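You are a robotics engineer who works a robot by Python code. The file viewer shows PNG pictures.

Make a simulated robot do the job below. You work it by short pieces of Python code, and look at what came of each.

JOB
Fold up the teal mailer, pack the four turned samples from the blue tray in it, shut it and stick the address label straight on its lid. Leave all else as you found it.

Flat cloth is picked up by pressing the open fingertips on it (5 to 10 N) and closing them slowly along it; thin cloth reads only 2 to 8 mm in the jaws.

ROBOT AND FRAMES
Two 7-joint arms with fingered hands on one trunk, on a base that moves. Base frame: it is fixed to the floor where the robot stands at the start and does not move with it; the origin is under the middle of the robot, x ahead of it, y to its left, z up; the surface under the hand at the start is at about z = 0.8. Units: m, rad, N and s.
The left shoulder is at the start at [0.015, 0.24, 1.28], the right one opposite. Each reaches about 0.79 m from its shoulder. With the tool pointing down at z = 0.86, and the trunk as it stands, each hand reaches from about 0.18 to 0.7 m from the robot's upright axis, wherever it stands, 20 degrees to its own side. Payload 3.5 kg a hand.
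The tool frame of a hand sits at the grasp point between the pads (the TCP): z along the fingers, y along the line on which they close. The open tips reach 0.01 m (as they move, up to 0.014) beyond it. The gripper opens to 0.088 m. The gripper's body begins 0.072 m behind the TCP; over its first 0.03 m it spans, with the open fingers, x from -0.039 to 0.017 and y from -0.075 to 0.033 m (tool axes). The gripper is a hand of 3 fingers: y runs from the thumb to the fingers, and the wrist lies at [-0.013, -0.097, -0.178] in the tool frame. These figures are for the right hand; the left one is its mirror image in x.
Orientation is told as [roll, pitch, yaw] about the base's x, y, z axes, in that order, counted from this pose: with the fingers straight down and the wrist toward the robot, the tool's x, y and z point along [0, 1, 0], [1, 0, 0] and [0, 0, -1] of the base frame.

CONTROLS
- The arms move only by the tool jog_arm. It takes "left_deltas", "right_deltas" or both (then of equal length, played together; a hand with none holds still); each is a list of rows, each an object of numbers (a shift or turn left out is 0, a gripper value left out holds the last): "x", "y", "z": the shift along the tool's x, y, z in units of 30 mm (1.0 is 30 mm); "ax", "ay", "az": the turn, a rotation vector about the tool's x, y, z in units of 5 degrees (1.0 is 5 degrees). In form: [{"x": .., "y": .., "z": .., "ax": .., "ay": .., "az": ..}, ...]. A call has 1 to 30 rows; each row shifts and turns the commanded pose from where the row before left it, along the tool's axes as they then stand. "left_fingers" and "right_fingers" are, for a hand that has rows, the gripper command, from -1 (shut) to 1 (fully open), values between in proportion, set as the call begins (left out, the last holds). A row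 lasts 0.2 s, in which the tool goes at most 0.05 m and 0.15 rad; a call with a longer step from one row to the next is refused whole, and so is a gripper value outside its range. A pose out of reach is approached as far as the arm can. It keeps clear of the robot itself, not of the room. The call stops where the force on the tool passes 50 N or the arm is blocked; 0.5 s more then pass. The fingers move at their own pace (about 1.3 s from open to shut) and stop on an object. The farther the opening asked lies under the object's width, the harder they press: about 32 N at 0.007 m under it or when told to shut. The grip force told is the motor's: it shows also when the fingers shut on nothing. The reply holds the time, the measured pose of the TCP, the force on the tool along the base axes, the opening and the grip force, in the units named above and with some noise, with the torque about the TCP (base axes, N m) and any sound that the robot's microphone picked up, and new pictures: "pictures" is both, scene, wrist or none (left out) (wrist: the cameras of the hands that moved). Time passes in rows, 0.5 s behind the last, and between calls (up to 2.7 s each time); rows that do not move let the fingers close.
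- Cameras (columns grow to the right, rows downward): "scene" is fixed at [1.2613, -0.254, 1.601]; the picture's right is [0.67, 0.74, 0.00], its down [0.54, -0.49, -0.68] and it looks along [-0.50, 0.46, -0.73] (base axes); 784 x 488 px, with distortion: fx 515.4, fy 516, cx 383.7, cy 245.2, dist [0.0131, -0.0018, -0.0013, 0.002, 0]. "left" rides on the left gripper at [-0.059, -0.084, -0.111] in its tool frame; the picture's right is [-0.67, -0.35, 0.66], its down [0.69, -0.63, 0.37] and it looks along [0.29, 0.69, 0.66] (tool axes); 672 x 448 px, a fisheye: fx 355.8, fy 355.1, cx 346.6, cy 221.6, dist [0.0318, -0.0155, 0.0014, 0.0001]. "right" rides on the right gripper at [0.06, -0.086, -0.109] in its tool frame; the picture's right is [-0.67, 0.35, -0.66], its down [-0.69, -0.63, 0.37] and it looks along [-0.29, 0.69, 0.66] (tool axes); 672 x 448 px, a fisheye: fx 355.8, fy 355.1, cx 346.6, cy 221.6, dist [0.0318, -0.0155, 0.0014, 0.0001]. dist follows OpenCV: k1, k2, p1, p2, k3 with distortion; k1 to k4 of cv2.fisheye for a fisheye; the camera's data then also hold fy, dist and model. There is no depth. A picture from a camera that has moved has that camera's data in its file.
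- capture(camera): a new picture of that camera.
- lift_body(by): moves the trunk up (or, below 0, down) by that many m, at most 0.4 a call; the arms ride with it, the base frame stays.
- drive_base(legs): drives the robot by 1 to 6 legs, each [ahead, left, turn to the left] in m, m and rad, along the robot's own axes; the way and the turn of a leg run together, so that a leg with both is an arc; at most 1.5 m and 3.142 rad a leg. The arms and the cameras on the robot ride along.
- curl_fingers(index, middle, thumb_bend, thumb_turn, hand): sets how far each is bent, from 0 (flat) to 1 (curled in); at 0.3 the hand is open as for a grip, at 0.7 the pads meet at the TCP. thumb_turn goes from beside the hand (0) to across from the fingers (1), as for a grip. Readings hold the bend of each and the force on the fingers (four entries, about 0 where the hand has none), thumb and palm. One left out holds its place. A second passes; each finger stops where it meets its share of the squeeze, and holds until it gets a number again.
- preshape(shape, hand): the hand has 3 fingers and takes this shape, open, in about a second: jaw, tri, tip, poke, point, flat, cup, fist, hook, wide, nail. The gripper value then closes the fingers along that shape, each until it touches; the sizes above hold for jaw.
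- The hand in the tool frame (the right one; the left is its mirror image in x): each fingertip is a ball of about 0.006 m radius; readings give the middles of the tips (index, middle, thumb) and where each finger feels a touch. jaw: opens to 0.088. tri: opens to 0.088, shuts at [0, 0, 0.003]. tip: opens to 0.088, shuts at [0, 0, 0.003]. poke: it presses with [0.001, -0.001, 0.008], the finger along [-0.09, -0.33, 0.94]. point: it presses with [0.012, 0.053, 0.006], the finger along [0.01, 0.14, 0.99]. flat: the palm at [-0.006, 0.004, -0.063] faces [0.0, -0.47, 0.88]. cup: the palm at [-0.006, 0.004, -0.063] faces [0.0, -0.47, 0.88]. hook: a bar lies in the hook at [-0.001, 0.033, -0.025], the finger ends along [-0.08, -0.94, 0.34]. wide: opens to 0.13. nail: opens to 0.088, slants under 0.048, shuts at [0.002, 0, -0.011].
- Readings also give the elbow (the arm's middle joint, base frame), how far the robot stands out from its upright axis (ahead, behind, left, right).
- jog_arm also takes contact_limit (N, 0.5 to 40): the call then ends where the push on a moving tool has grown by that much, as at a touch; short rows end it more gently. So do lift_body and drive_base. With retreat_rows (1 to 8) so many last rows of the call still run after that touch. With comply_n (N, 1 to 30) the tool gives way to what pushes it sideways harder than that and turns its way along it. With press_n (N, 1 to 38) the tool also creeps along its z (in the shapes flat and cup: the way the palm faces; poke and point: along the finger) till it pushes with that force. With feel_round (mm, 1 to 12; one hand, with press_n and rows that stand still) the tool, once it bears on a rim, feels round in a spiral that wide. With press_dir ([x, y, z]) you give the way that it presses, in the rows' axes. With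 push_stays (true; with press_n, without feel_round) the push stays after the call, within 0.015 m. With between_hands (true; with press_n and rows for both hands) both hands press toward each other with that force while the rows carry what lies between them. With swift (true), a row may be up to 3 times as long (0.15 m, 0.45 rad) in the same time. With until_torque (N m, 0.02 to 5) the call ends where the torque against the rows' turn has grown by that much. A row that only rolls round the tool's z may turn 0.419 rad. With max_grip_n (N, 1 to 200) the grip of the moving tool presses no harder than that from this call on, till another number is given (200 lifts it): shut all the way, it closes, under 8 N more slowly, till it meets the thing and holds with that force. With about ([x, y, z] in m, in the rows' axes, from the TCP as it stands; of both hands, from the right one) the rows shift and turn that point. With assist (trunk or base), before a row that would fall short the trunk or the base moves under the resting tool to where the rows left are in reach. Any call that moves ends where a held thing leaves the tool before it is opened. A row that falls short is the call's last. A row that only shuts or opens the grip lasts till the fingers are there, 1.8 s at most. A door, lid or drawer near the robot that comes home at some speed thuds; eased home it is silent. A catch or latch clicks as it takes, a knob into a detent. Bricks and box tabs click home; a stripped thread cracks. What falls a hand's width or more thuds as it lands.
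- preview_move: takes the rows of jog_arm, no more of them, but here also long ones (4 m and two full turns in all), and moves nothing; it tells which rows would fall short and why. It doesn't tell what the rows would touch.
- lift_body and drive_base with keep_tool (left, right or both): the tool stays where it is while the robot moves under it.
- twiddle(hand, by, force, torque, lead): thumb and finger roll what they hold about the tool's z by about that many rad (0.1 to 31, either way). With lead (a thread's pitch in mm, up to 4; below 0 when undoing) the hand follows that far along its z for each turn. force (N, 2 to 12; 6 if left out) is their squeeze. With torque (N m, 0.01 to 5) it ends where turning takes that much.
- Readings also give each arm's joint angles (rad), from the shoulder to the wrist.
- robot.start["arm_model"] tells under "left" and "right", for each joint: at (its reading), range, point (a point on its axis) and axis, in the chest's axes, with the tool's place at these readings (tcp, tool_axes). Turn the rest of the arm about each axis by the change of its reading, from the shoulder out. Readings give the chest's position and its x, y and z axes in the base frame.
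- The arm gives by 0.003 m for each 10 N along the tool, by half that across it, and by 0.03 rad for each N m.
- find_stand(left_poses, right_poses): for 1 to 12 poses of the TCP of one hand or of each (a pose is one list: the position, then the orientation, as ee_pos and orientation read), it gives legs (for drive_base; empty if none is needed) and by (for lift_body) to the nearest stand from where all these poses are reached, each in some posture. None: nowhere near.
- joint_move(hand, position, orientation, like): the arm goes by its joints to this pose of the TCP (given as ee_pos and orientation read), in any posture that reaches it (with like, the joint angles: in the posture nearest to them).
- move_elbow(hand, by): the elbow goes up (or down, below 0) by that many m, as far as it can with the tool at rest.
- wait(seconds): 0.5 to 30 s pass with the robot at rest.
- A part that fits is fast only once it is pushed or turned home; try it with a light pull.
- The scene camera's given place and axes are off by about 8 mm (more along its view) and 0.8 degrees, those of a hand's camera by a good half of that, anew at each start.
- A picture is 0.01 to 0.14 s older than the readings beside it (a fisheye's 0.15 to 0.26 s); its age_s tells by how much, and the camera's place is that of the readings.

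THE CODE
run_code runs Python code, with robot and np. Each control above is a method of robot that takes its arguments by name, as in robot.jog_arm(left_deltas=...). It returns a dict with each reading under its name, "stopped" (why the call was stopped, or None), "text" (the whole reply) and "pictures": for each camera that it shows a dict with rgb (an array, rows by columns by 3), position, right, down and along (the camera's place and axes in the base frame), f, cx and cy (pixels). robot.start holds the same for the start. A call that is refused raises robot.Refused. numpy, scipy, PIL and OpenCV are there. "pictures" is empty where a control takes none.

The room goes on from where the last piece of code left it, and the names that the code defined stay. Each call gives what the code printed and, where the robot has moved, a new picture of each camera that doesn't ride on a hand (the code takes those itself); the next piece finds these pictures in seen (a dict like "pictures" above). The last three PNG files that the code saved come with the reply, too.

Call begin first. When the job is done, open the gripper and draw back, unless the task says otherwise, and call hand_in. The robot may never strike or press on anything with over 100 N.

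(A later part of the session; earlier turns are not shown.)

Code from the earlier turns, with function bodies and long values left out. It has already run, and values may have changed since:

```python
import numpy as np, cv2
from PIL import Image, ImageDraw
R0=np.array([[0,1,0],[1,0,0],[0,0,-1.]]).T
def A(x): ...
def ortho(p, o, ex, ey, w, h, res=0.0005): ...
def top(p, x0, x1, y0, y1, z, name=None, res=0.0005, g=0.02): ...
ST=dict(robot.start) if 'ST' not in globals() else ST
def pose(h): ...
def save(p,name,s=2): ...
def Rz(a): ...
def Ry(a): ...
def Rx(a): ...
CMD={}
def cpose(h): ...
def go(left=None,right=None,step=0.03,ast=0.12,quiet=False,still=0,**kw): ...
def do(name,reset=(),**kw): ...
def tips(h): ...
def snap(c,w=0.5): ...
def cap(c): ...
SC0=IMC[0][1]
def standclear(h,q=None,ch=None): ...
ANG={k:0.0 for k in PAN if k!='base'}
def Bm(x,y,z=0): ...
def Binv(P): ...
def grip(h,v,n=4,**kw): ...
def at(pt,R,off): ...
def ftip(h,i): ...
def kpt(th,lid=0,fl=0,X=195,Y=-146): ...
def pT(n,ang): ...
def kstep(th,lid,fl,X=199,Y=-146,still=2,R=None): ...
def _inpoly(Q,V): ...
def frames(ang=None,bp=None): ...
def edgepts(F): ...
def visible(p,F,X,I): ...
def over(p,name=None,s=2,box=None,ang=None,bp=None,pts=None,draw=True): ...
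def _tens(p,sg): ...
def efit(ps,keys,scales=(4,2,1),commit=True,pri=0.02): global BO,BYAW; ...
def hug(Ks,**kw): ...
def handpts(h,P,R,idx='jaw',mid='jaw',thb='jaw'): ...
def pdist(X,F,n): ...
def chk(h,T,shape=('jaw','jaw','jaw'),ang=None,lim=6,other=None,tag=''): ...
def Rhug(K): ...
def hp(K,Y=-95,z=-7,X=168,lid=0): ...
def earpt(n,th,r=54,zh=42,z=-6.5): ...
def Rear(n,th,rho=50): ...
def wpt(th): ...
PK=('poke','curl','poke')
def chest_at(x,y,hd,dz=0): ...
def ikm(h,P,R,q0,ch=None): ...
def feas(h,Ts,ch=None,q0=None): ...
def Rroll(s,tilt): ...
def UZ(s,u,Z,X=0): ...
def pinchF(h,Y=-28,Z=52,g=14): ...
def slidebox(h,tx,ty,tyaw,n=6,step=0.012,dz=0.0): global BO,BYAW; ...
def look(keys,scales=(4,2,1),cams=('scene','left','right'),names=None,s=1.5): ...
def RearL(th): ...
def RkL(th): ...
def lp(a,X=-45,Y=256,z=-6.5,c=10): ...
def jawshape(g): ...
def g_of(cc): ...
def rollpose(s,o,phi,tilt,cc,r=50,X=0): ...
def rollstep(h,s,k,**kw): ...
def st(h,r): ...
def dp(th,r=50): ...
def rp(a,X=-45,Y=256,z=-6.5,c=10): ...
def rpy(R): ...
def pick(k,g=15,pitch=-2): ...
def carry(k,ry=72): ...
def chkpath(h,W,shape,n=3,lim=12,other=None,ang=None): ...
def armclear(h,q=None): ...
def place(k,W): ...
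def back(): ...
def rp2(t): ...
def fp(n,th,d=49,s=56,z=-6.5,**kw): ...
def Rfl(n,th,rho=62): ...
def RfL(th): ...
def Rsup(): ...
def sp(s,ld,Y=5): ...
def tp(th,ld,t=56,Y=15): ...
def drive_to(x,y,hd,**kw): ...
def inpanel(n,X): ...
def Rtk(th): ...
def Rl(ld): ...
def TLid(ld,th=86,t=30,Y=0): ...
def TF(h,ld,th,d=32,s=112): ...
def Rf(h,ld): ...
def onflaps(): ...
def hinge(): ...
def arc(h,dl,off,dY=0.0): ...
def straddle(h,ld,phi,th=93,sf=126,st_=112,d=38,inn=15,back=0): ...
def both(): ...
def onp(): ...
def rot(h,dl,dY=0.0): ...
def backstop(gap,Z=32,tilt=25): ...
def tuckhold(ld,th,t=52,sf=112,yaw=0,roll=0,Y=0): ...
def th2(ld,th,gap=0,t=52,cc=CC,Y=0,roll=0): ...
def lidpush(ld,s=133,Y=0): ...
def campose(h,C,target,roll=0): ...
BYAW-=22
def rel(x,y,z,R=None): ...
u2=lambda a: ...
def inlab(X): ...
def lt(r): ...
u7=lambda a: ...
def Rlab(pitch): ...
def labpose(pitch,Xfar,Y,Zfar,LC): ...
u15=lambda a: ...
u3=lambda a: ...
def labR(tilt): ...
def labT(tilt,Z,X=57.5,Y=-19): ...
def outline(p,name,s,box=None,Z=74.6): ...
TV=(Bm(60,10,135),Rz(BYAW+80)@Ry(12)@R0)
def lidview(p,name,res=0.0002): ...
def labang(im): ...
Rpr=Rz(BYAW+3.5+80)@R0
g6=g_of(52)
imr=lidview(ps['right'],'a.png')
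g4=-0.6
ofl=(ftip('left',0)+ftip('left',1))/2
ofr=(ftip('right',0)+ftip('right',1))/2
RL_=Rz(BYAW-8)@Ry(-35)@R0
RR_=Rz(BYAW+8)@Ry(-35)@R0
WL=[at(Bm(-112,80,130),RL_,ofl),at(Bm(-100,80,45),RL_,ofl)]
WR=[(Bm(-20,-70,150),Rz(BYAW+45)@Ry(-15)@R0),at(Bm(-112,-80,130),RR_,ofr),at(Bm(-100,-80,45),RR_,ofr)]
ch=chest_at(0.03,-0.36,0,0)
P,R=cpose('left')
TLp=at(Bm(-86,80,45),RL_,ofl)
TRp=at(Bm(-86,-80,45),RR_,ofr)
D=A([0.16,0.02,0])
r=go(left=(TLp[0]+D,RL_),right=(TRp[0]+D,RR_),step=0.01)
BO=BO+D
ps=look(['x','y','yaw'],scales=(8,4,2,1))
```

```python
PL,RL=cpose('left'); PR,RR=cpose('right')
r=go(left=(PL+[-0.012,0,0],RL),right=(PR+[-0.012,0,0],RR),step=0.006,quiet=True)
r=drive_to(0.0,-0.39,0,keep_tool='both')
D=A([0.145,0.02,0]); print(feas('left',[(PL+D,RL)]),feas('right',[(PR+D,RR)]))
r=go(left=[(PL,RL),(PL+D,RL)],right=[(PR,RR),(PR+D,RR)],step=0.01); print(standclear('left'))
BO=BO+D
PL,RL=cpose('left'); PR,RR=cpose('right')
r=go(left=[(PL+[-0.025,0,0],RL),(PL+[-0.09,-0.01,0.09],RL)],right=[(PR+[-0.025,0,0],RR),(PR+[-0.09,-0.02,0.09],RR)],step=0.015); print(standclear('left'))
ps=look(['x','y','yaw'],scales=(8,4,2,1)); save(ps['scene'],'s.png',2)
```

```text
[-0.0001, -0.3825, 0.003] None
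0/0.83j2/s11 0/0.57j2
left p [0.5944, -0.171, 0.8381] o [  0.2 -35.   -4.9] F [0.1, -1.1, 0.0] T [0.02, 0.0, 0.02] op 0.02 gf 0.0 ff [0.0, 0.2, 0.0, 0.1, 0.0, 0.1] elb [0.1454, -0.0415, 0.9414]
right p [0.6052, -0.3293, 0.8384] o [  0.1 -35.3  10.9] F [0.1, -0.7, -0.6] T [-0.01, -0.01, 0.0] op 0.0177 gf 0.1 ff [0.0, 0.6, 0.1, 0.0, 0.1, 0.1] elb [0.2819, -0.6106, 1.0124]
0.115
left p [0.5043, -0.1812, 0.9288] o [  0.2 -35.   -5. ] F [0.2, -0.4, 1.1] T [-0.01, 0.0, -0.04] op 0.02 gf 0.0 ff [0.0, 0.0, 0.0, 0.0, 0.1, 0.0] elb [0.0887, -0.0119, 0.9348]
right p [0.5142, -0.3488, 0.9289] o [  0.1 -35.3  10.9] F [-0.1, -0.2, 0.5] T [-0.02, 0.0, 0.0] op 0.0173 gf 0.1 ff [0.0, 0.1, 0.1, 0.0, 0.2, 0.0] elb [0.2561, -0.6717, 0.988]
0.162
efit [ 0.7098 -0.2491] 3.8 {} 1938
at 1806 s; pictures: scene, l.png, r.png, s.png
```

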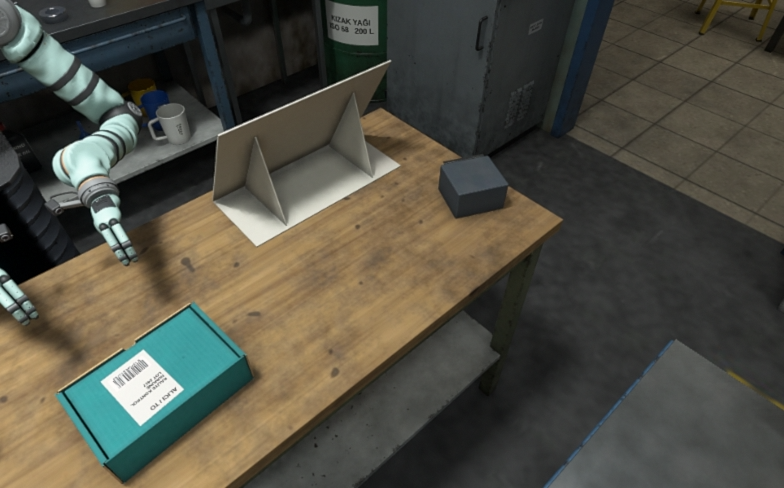

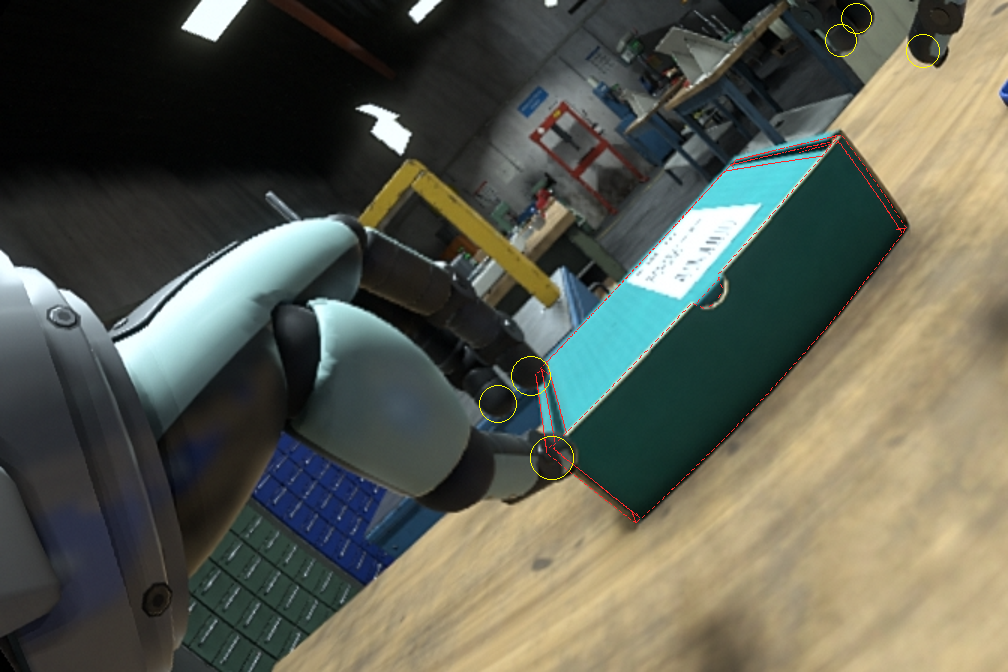

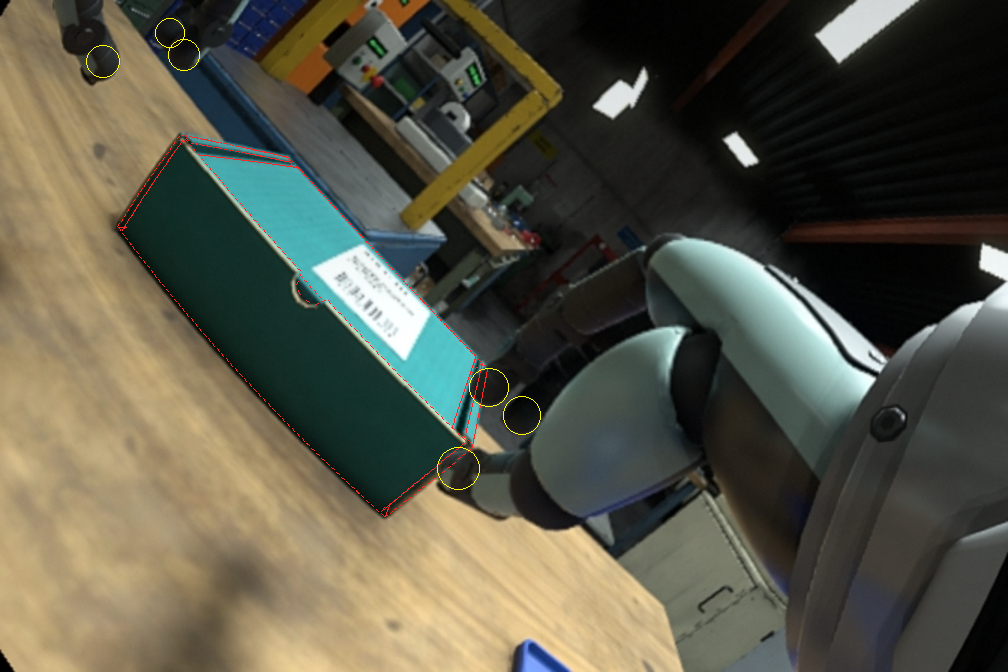

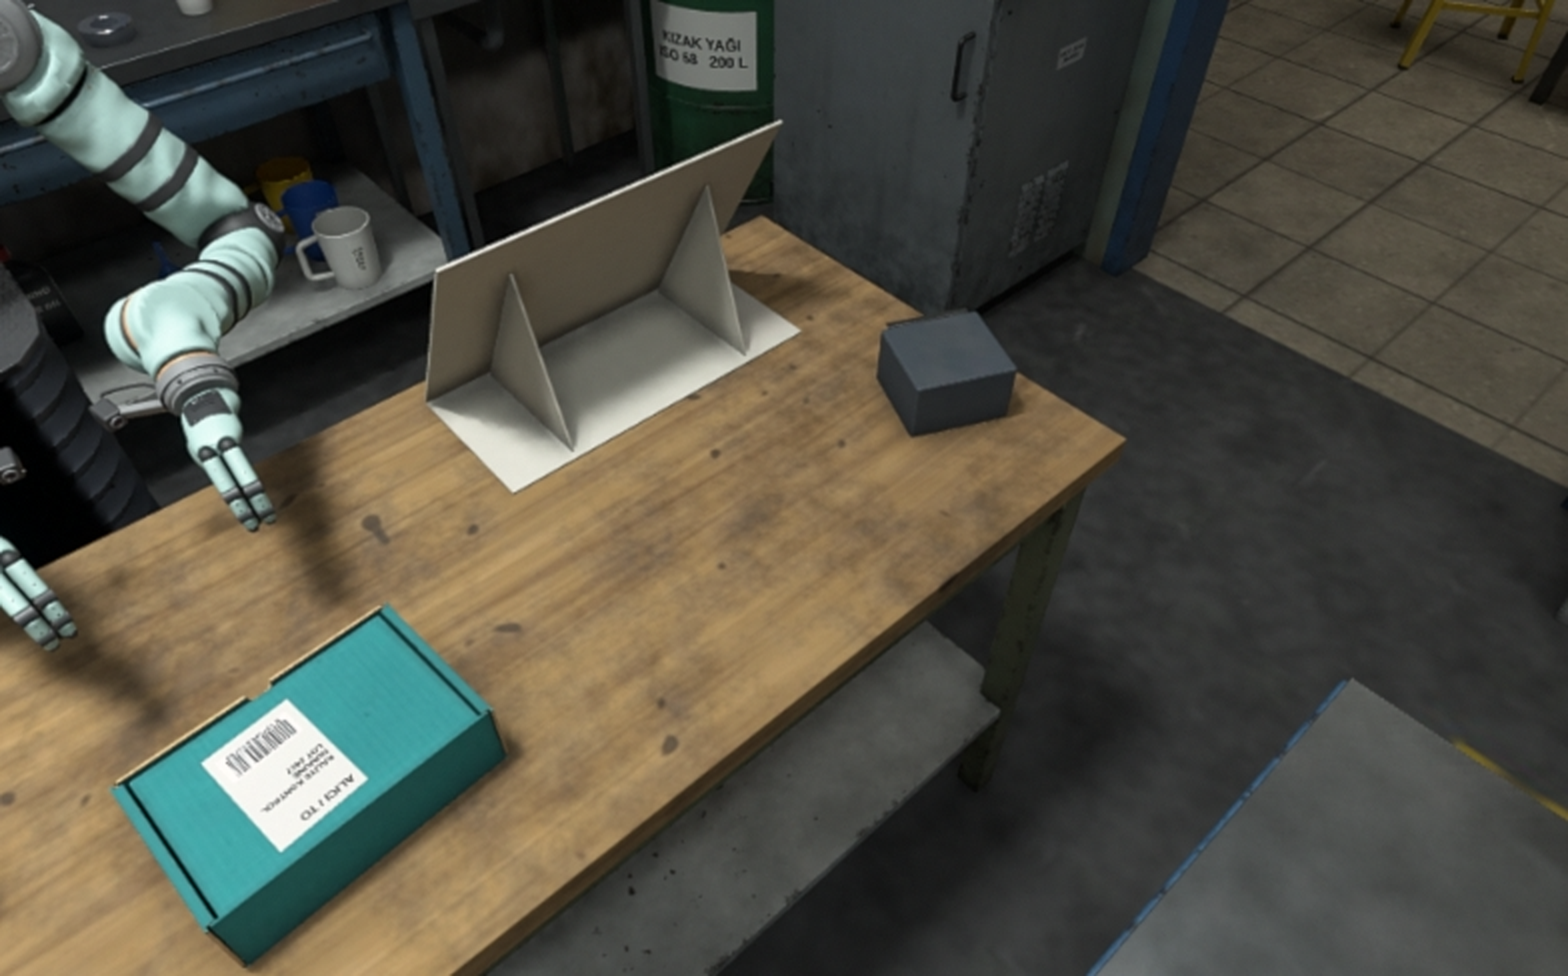

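```python
PL,RL=cpose('left')
TRv=(A([0.47,-0.64,1.0]),Rz(15)@Ry(10)@R0); TLv=(A([0.42,-0.14,0.99]),Rz(-35)@Ry(-15)@R0); print(feas('right',[TRv]),feas('left',[TLv]))
r=go(right=[(A([0.49,-0.45,0.98]),Rz(12)@Ry(-15)@R0),TRv],left=TLv,step=0.025,right_fingers=1.0); print(standclear('left'))
do('wait',seconds=0.6); ps={c:cap(c) for c in('left','right')}
top(ps['right'],0.26,0.70,-0.76,-0.36,0.812,'a.png',res=0.0004); top(ps['left'],0.26,0.70,-0.76,-0.16,0.812,'b.png',res=0.0006)
top(SC0,0.26,0.70,-0.50,-0.10,0.812,'c.png',res=0.0004)
```

```text
0/0.50j4 0/0.23j4/s13
left p [0.4196, -0.1416, 0.9906] o [ -0.2 -15.1 -34.9] F [-0.4, 0.3, -0.3] T [0.0, 0.0, 0.0] op 0.02 gf 0.0 ff [0.0, 0.1, 0.0, 0.0, 0.1, 0.1] elb [0.0969, 0.1397, 1.131]
right p [0.4707, -0.6407, 0.9994] o [ 0.3 10.  15. ] F [-0.1, 0.0, 0.9] T [-0.01, 0.03, 0.0] op 0.0832 gf 0.1 ff [0.0, 0.1, 0.0, 0.1, 0.0, 0.0] elb [0.2134, -0.8586, 1.1045]
0.134
at 1810 s; pictures: scene, a.png, b.png, c.png
```

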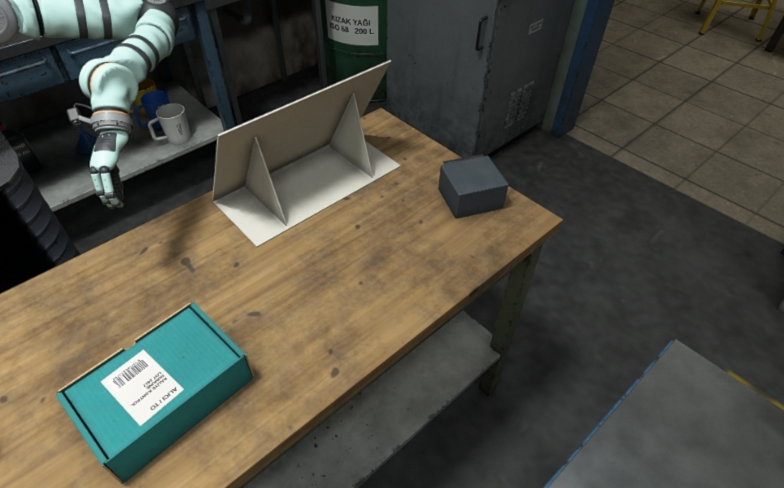

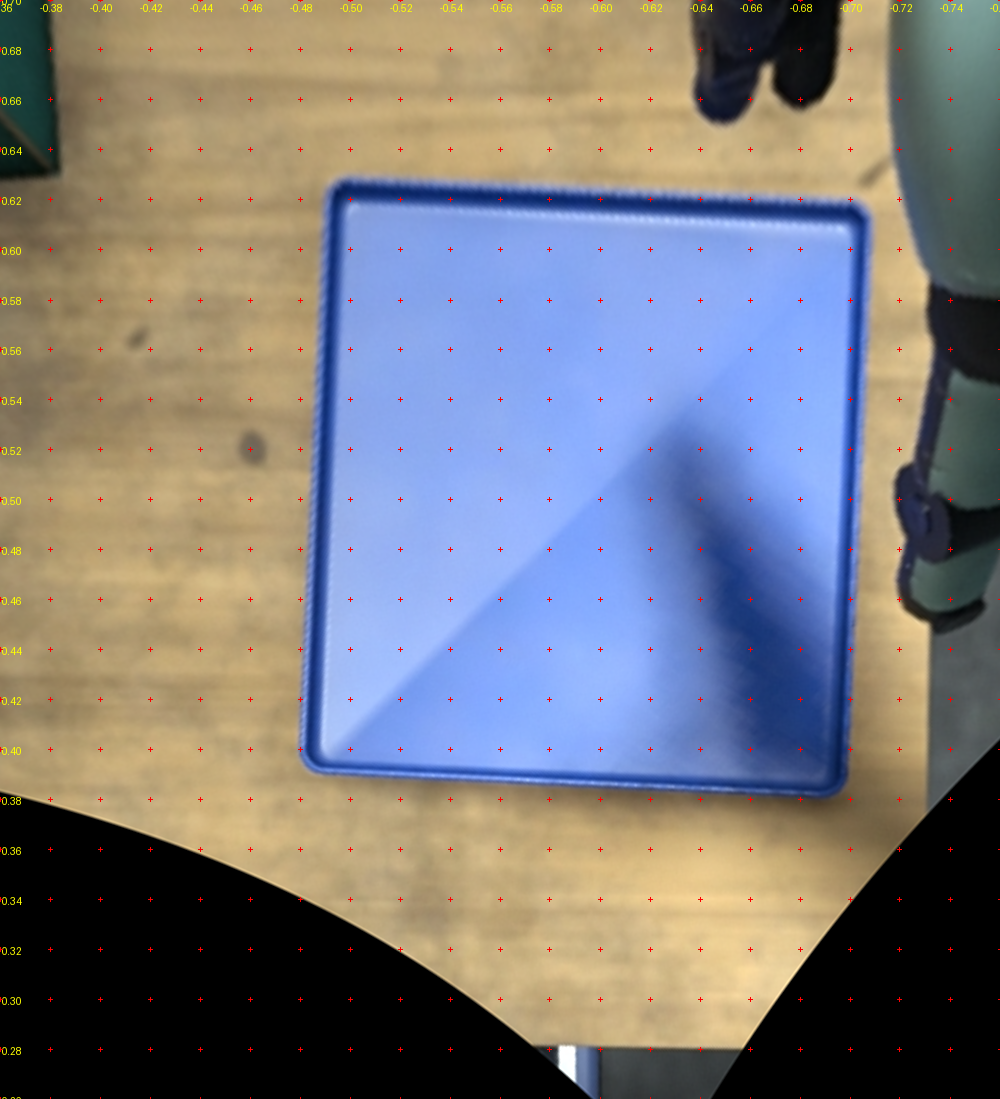

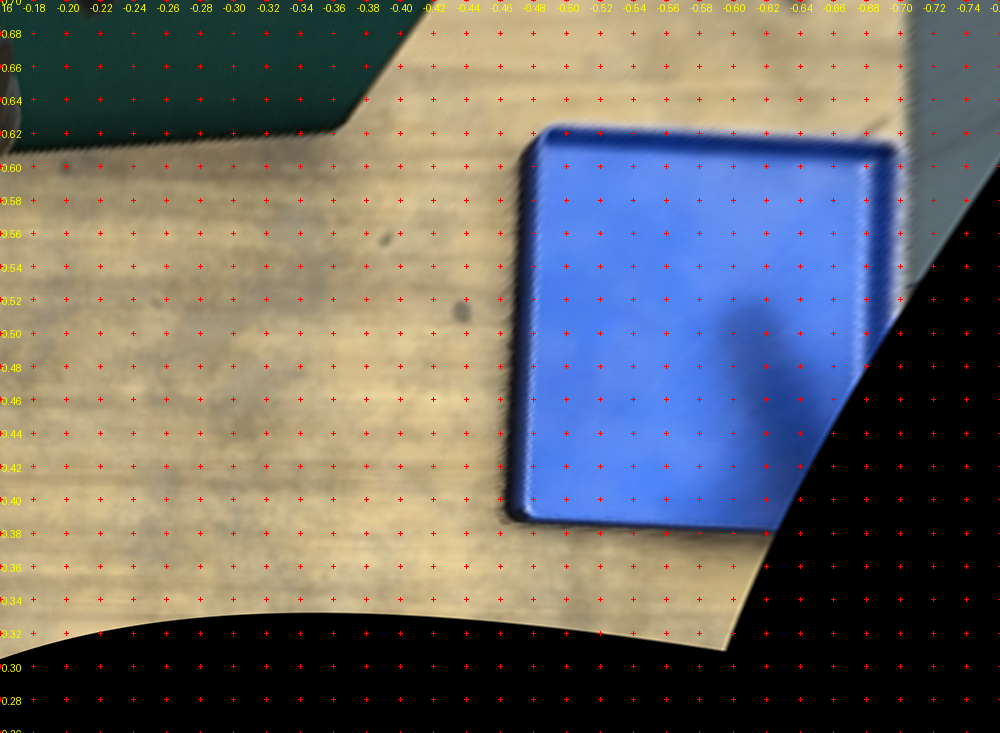

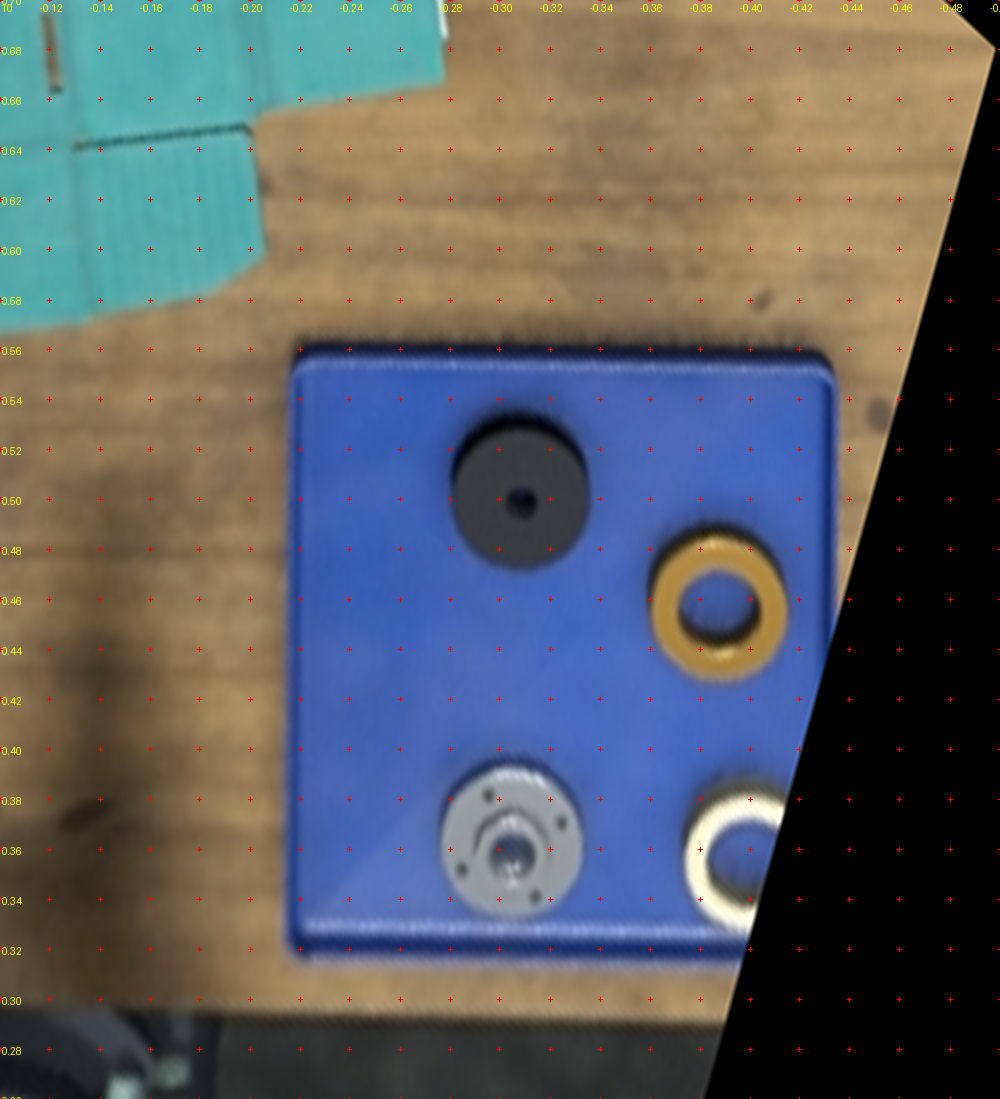

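```python
TC=A([0.505,-0.594,0.0]); TH=A([0.4355,-0.325,0.0]); Rt=Rz(15)@Ry(-0.8)@R0
print(feas('right',[(TC+[0,0,0.813],Rt),((TC+TH)/2+[0,0,0.813],Rt),(TH+[0,0,0.813],Rt)]))
r=go(right=[(TC+[0,0,0.88],Rt),(TC+[0,0,0.820],Rt)],step=0.02,still=1,quiet=True); assert not r['short'] and not r['stopped']
r=go(right=cpose('right'),still=8,press_n=3,quiet=True)
r=go(right=cpose('right'),still=6,press_n=8,quiet=True); print(tips('right').round(4).tolist(),ST['right_finger forces'])
P,R=pose('right'); CMD['right']=(P,R); P00=P.copy()
r=go(right=(P+0.22*(TH-TC),R),step=0.005,press_n=8); print(r.get('right_mean force'))
def trayfit(p,name=None):
    res=0.001; im=ortho(p,[0.72,-0.12,0.812],[0,-1,0],[-1,0,0],0.64,0.46,res); f=im.astype(np.float32)
    m=((f[...,2]>1.25*f[...,0])&(f[...,2]>1.15*f[...,1])&(f[...,2]>45)).astype(np.uint8); m=cv2.morphologyEx(m,cv2.MORPH_OPEN,np.ones((3,3),np.uint8))
    c=max(cv2.findContours(m,cv2.RETR_EXTERNAL,cv2.CHAIN_APPROX_NONE)[0],key=cv2.contourArea); (u,v),(w,h),a=cv2.minAreaRect(c)
    print('tray',round(0.72-v*res,4),round(-0.12-u*res,4),round(w),round(h),'yaw',round(-((a+45)%90-45),1))
    if name: top(p,0.26,0.70,-0.76,-0.16,0.812,name,res=0.0006)
trayfit(snap('left'),'b.png')
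```

```text
0/0.78j4 0/0.73j4 0/0.52j2
[[0.5514, -0.5759, 0.8102], [0.5564, -0.5896, 0.8103], [0.4562, -0.6063, 0.8088]] [0.0, 8.8, 0.0, 0.0, 1.0, 0.1]
right p [0.4915, -0.5373, 0.8119] o [-0.1 -1.4 14.8] F [1.0, -1.4, 6.2] T [0.0, -0.31, -0.09] op 0.0816 gf 0.2 ff [0.0, 6.0, 0.0, 0.1, 0.4, 0.0] elb [0.1801, -0.7612, 0.9711]
None
tray 0.5017 -0.5841 227 239 yaw -2.3
at 1821 s; pictures: scene, b.png
```

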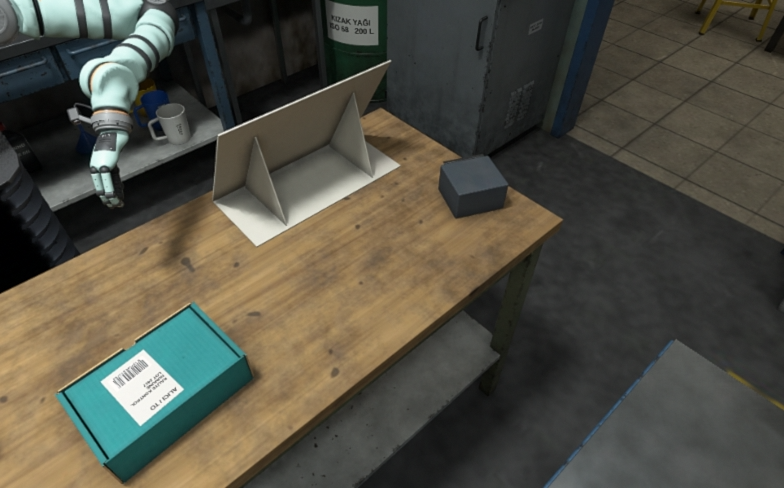

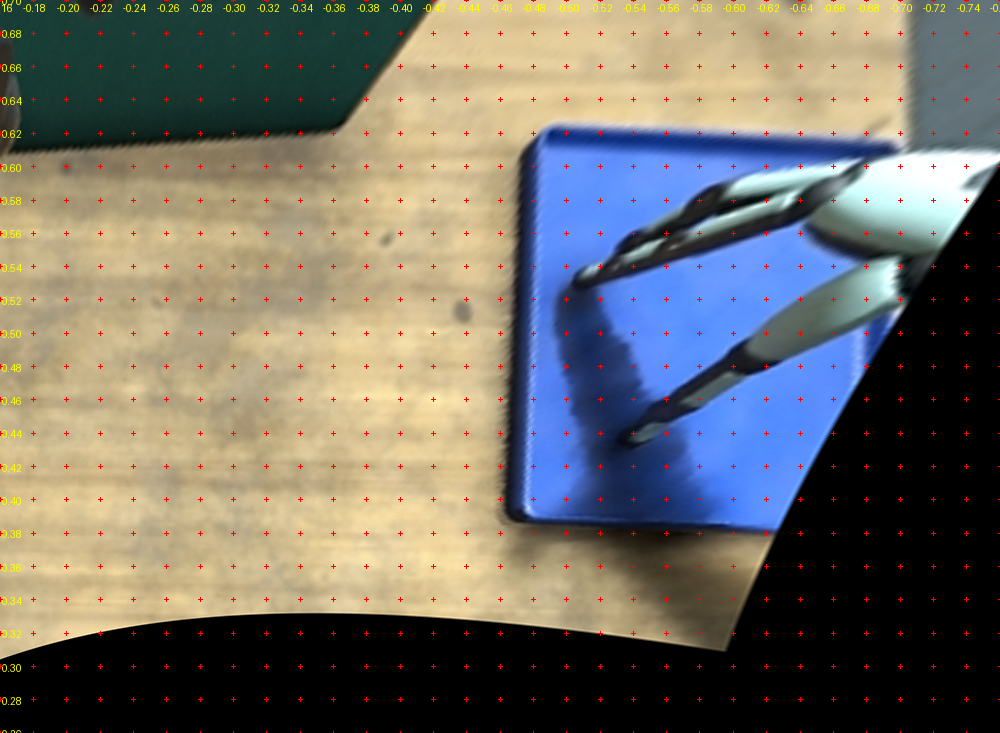

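```python
P,R=pose('right'); CMD['right']=(P,R); r=go(right=(P+[0,0,0.008],R),step=0.004,quiet=True)
offt=ftip('right',2); R1=Rz(0)@Ry(-5)@R0
W=[at([0.42,-0.589,0.819],R1,offt),at([0.412,-0.589,0.8105],R1,offt)]; W2=[at([0.331,-0.589,0.8105],R1,offt)]
print(feas('right',W+W2))
r=go(right=W,step=0.01,still=1,quiet=True); assert not r['short'] and not r['stopped']; print(tips('right').round(4).tolist(),ST['right_finger forces'])
r=go(right=W2,step=0.006); print(tips('right').round(4).tolist())
trayfit(snap('left'),'b.png')
```

```text
0/0.57j4 0/0.57j4 0/0.32j4
[[0.5119, -0.5825, 0.8164], [0.5127, -0.5968, 0.8161], [0.4122, -0.5884, 0.81]] [0.0, 0.0, 0.0, 0.0, 2.0, 0.1]
right p [0.3799, -0.589, 0.8157] o [-0.2 -4.6  0.3] F [0.7, -0.1, 1.3] T [-0.01, 0.07, -0.03] op 0.0832 gf 0.1 ff [0.0, 0.0, 0.0, 0.0, 1.9, 0.0] elb [0.0533, -0.7954, 0.9531]
[[0.4296, -0.5836, 0.8173], [0.4304, -0.5979, 0.817], [0.3299, -0.5895, 0.8109]]
tray 0.4368 -0.5831 227 239 yaw -1.1
at 1827 s; pictures: scene, b.png
```

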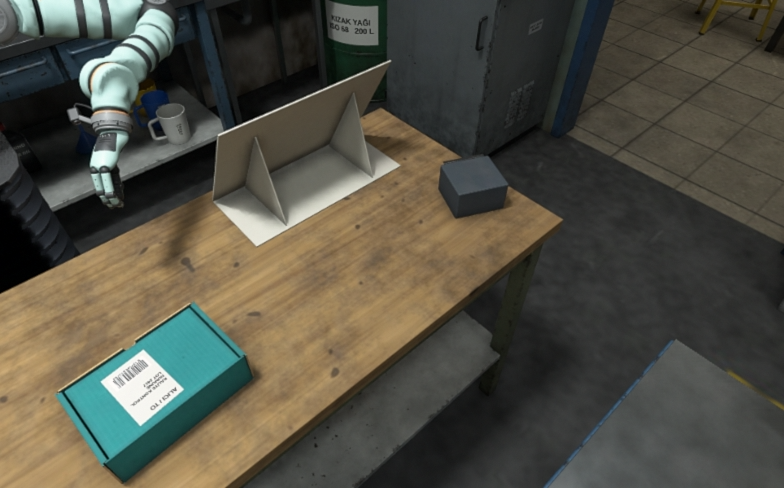

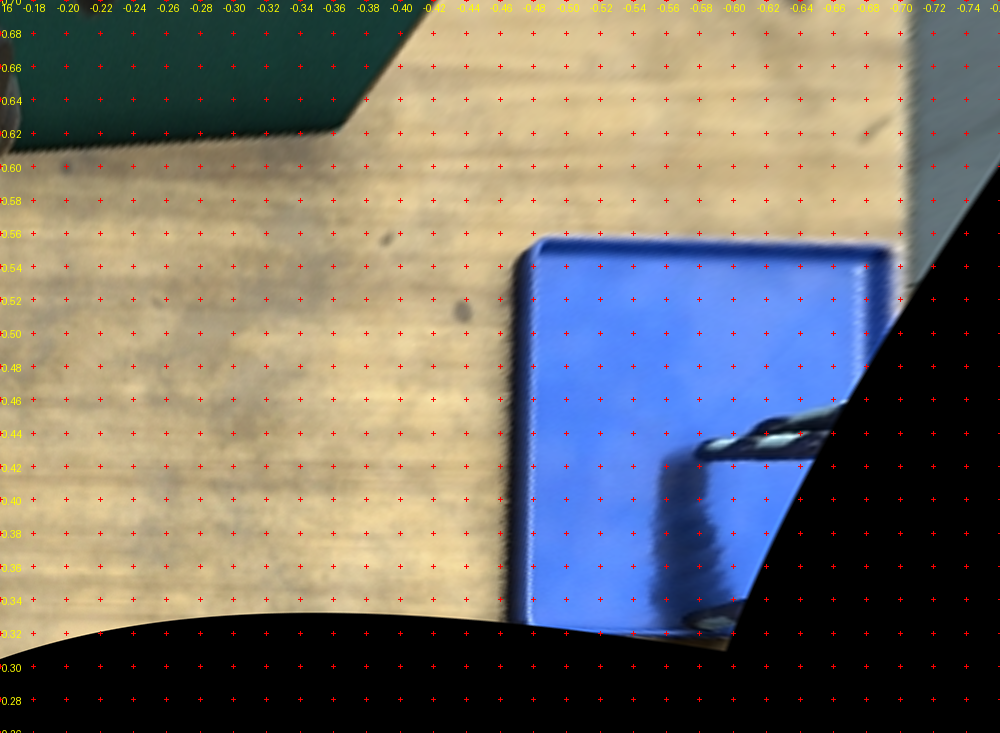

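```python
P,R=pose('right'); CMD['right']=(P,R); r=go(right=(P+[0.006,0,0.010],R),step=0.005,quiet=True)
R2=Rz(-3.2)@Ry(-1.2)@R0; mid=(ftip('right',0)+ftip('right',2))/2
W=[at([0.437,-0.515,0.821],R2,mid),at([0.437,-0.510,0.8108],R2,mid)]; W2=[at([0.437,-0.38,0.8108],R2,mid)]; W3=[at([0.436,-0.236,0.8108],R2,mid)]
print(feas('right',W+W2+W3)); chk('right',W3[0],('jaw',)*3,lim=30,other=(cpose('left'),jawshape(-0.6)))
PL,RL=cpose('left'); r=go(left=(PL+[0.0,0.03,0.05],RL),step=0.02,quiet=True); print(standclear('left'),r['short']); chk('right',W3[0],('jaw',)*3,lim=30,other=(cpose('left'),jawshape(-0.6)))
r=go(right=W,step=0.012,still=1,quiet=True); assert not r['short'] and not r['stopped']; print(tips('right').round(4).tolist(),ST['right_finger forces'])
r=go(right=W2,step=0.008); print(tips('right').round(4).tolist())
trayfit(snap('left'),'b.png')
```

```text
0/0.55j4 0/0.58j4 0/0.48j2 0/0.23j2
 {'index1-table': 17, 'index2-table': 5, 'middle1-table': 16, 'middle2-table': 4, 'thumb2-table': 20, 'thumb3-table': 4}
0.11 False
 {'index1-table': 17, 'index2-table': 5, 'middle1-table': 16, 'middle2-table': 4, 'thumb2-table': 20, 'thumb3-table': 4}
[[0.4879, -0.5089, 0.8097], [0.4877, -0.5232, 0.8094], [0.3878, -0.5081, 0.809]] [0.0, 2.1, 0.0, 0.1, 0.7, 0.0]
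right p [0.4386, -0.3826, 0.8125] o [-0.1 -1.2 -3.4] F [-2.3, -2.5, 3.6] T [-0.07, -0.1, 0.0] op 0.0782 gf 0.0 ff [0.6, 2.4, 0.0, 0.1, 1.2, 0.0] elb [0.1787, -0.6259, 0.9362]
[[0.4892, -0.3805, 0.8112], [0.489, -0.3948, 0.8109], [0.3917, -0.3795, 0.8107]]
tray 0.4408 -0.4787 224 233 yaw -1.4
at 1837 s; pictures: scene, b.png
```

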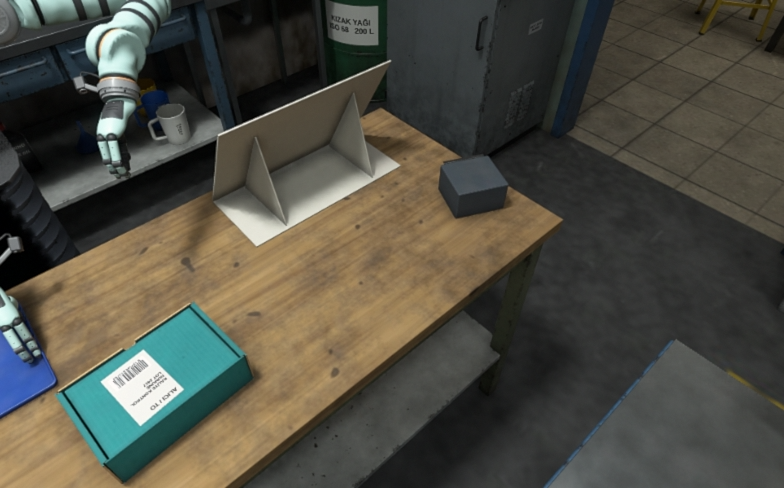

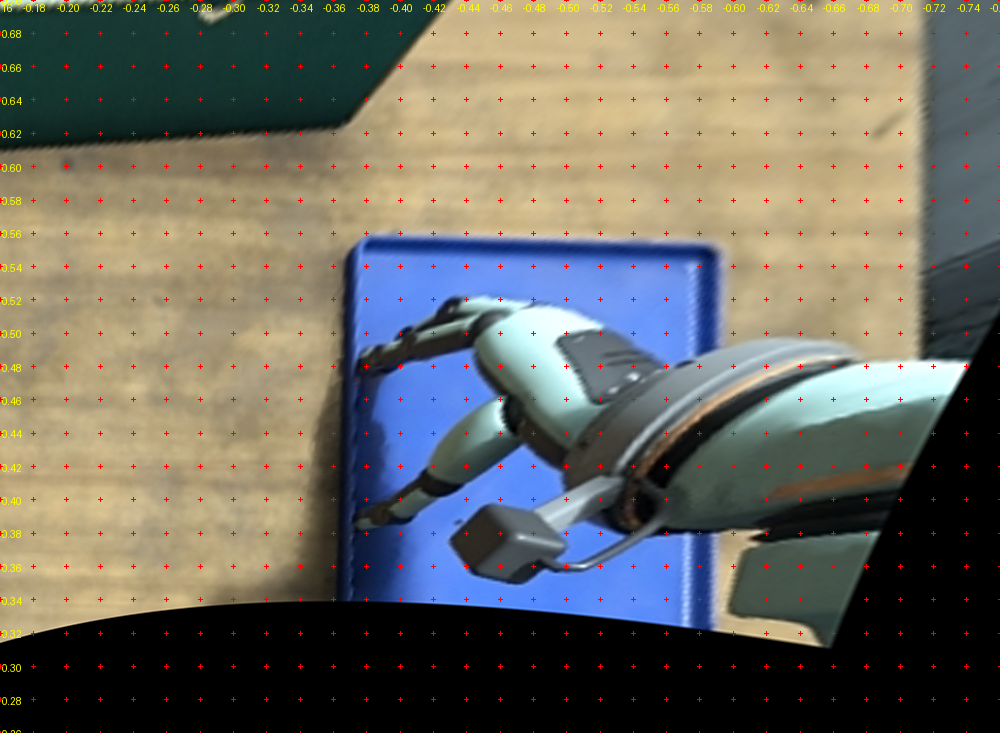

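```python
r=go(right=at([0.434,-0.225,0.8112],R2,mid),step=0.008); print(tips('right').round(4).tolist())
P,R=cpose('right'); r=go(right=[(P+[0,-0.006,0.004],R),(P+[0,-0.01,0.03],R),(P+[-0.02,-0.2,0.15],Rz(10)@Ry(-10)@R0)],step=0.02,quiet=True)
do('wait',seconds=0.6); s1=cap('scene')
a=top(SC0,0.26,0.62,-0.46,-0.16,0.812,None,res=0.0005); b=top(s1,0.26,0.62,-0.46,-0.16,0.812,None,res=0.0005)
im=Image.new('RGB',(a.width*2,a.height)); im.paste(a,(0,0)); im.paste(b,(a.width,0)); im.save('a.png')
trayfit(SC0); trayfit(s1)
```

```text
right p [0.4343, -0.2294, 0.8118] o [-0.1 -1.3 -3.4] F [0.0, -2.3, 6.9] T [0.01, 0.08, 0.0] op 0.0728 gf 0.0 ff [4.7, 0.0, 0.1, 0.0, 4.8, 0.0] elb [0.2563, -0.5117, 1.0196]
[[0.4756, -0.2269, 0.8088], [0.4835, -0.2409, 0.8106], [0.3892, -0.2258, 0.8103]]
tray 0.4381 -0.324 221 246 yaw -1.0
tray 0.4387 -0.3278 221 248 yaw -1.4
at 1850 s; pictures: scene, a.png
```

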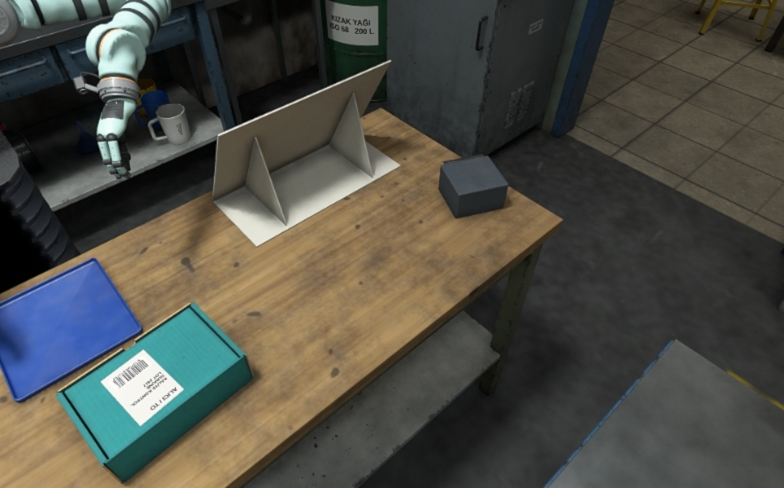

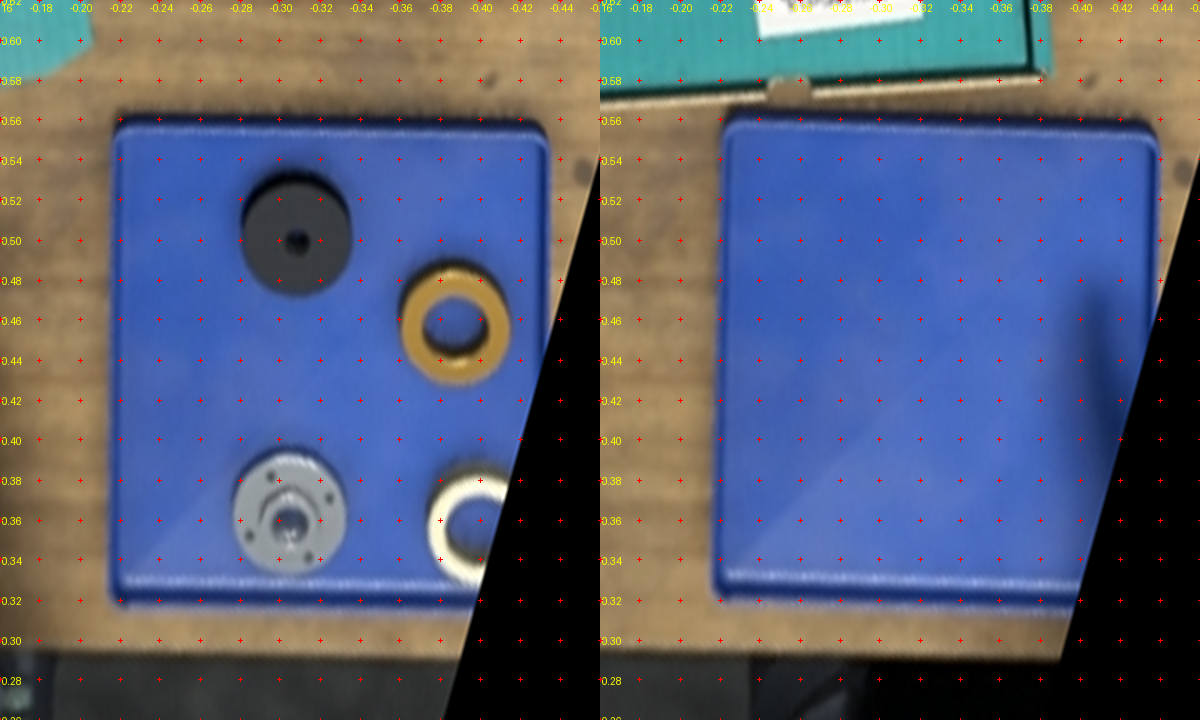

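```python
ex=Rz(BYAW)@A([1,0,0]); ey=Rz(BYAW)@A([0,1,0])
do('preshape',shape='poke',hand='left'); do('wait',seconds=1.0); ofp=ftip('left',0); print(ST['left_fingertips'])
Rq=Rz(-22)@Ry(-28)@R0
W=[at(Bm(-140,-40,170),Rq,ofp),at(Bm(-45,-78,110),Rq,ofp),at(Bm(-45,-78,86),Rq,ofp)]
print(feas('left',W)); chkpath('left',W,PK,lim=12,other=(cpose('right'),('jaw',)*3))
TRv=(Bm(-60,-175,175),Rz(45)@Ry(-5)@R0); print(feas('right',[TRv])); chk('right',TRv,('jaw',)*3,lim=30,other=(W[-1],PK))
r=go(left=W[:2],step=0.02); assert not r['short'] and not r['stopped']; print(standclear('left'))
ps=look(['x','y','yaw'],scales=(2,1)); ims0=lidview(ps['scene'],'a.png'); lidview(ps['left'],'b.png');
```

```text
[[-0.0022, 0.0013, 0.0033], [0.0071, -0.003, -0.039], [-0.005, -0.0029, -0.0344]]
0/0.66j4/s13 0/0.81j2/s13 0/0.78j2/s14
{'index2-lid': (7, 2)}
0/0.78j2
 {}
left p [0.6688, -0.3281, 0.9119] o [ -0.1 -27.9 -22.2] F [0.1, 0.7, -0.1] T [-0.02, -0.02, 0.03] op 0.0001 gf 0.1 ff [0.0, 0.0, 0.0, 0.0, 0.1, 0.1] elb [0.2803, -0.0867, 1.0271]
0.134
efit [ 0.7093 -0.2491] 3.8 {} 1720
at 1863 s; pictures: scene, r.png, a.png, b.png
```

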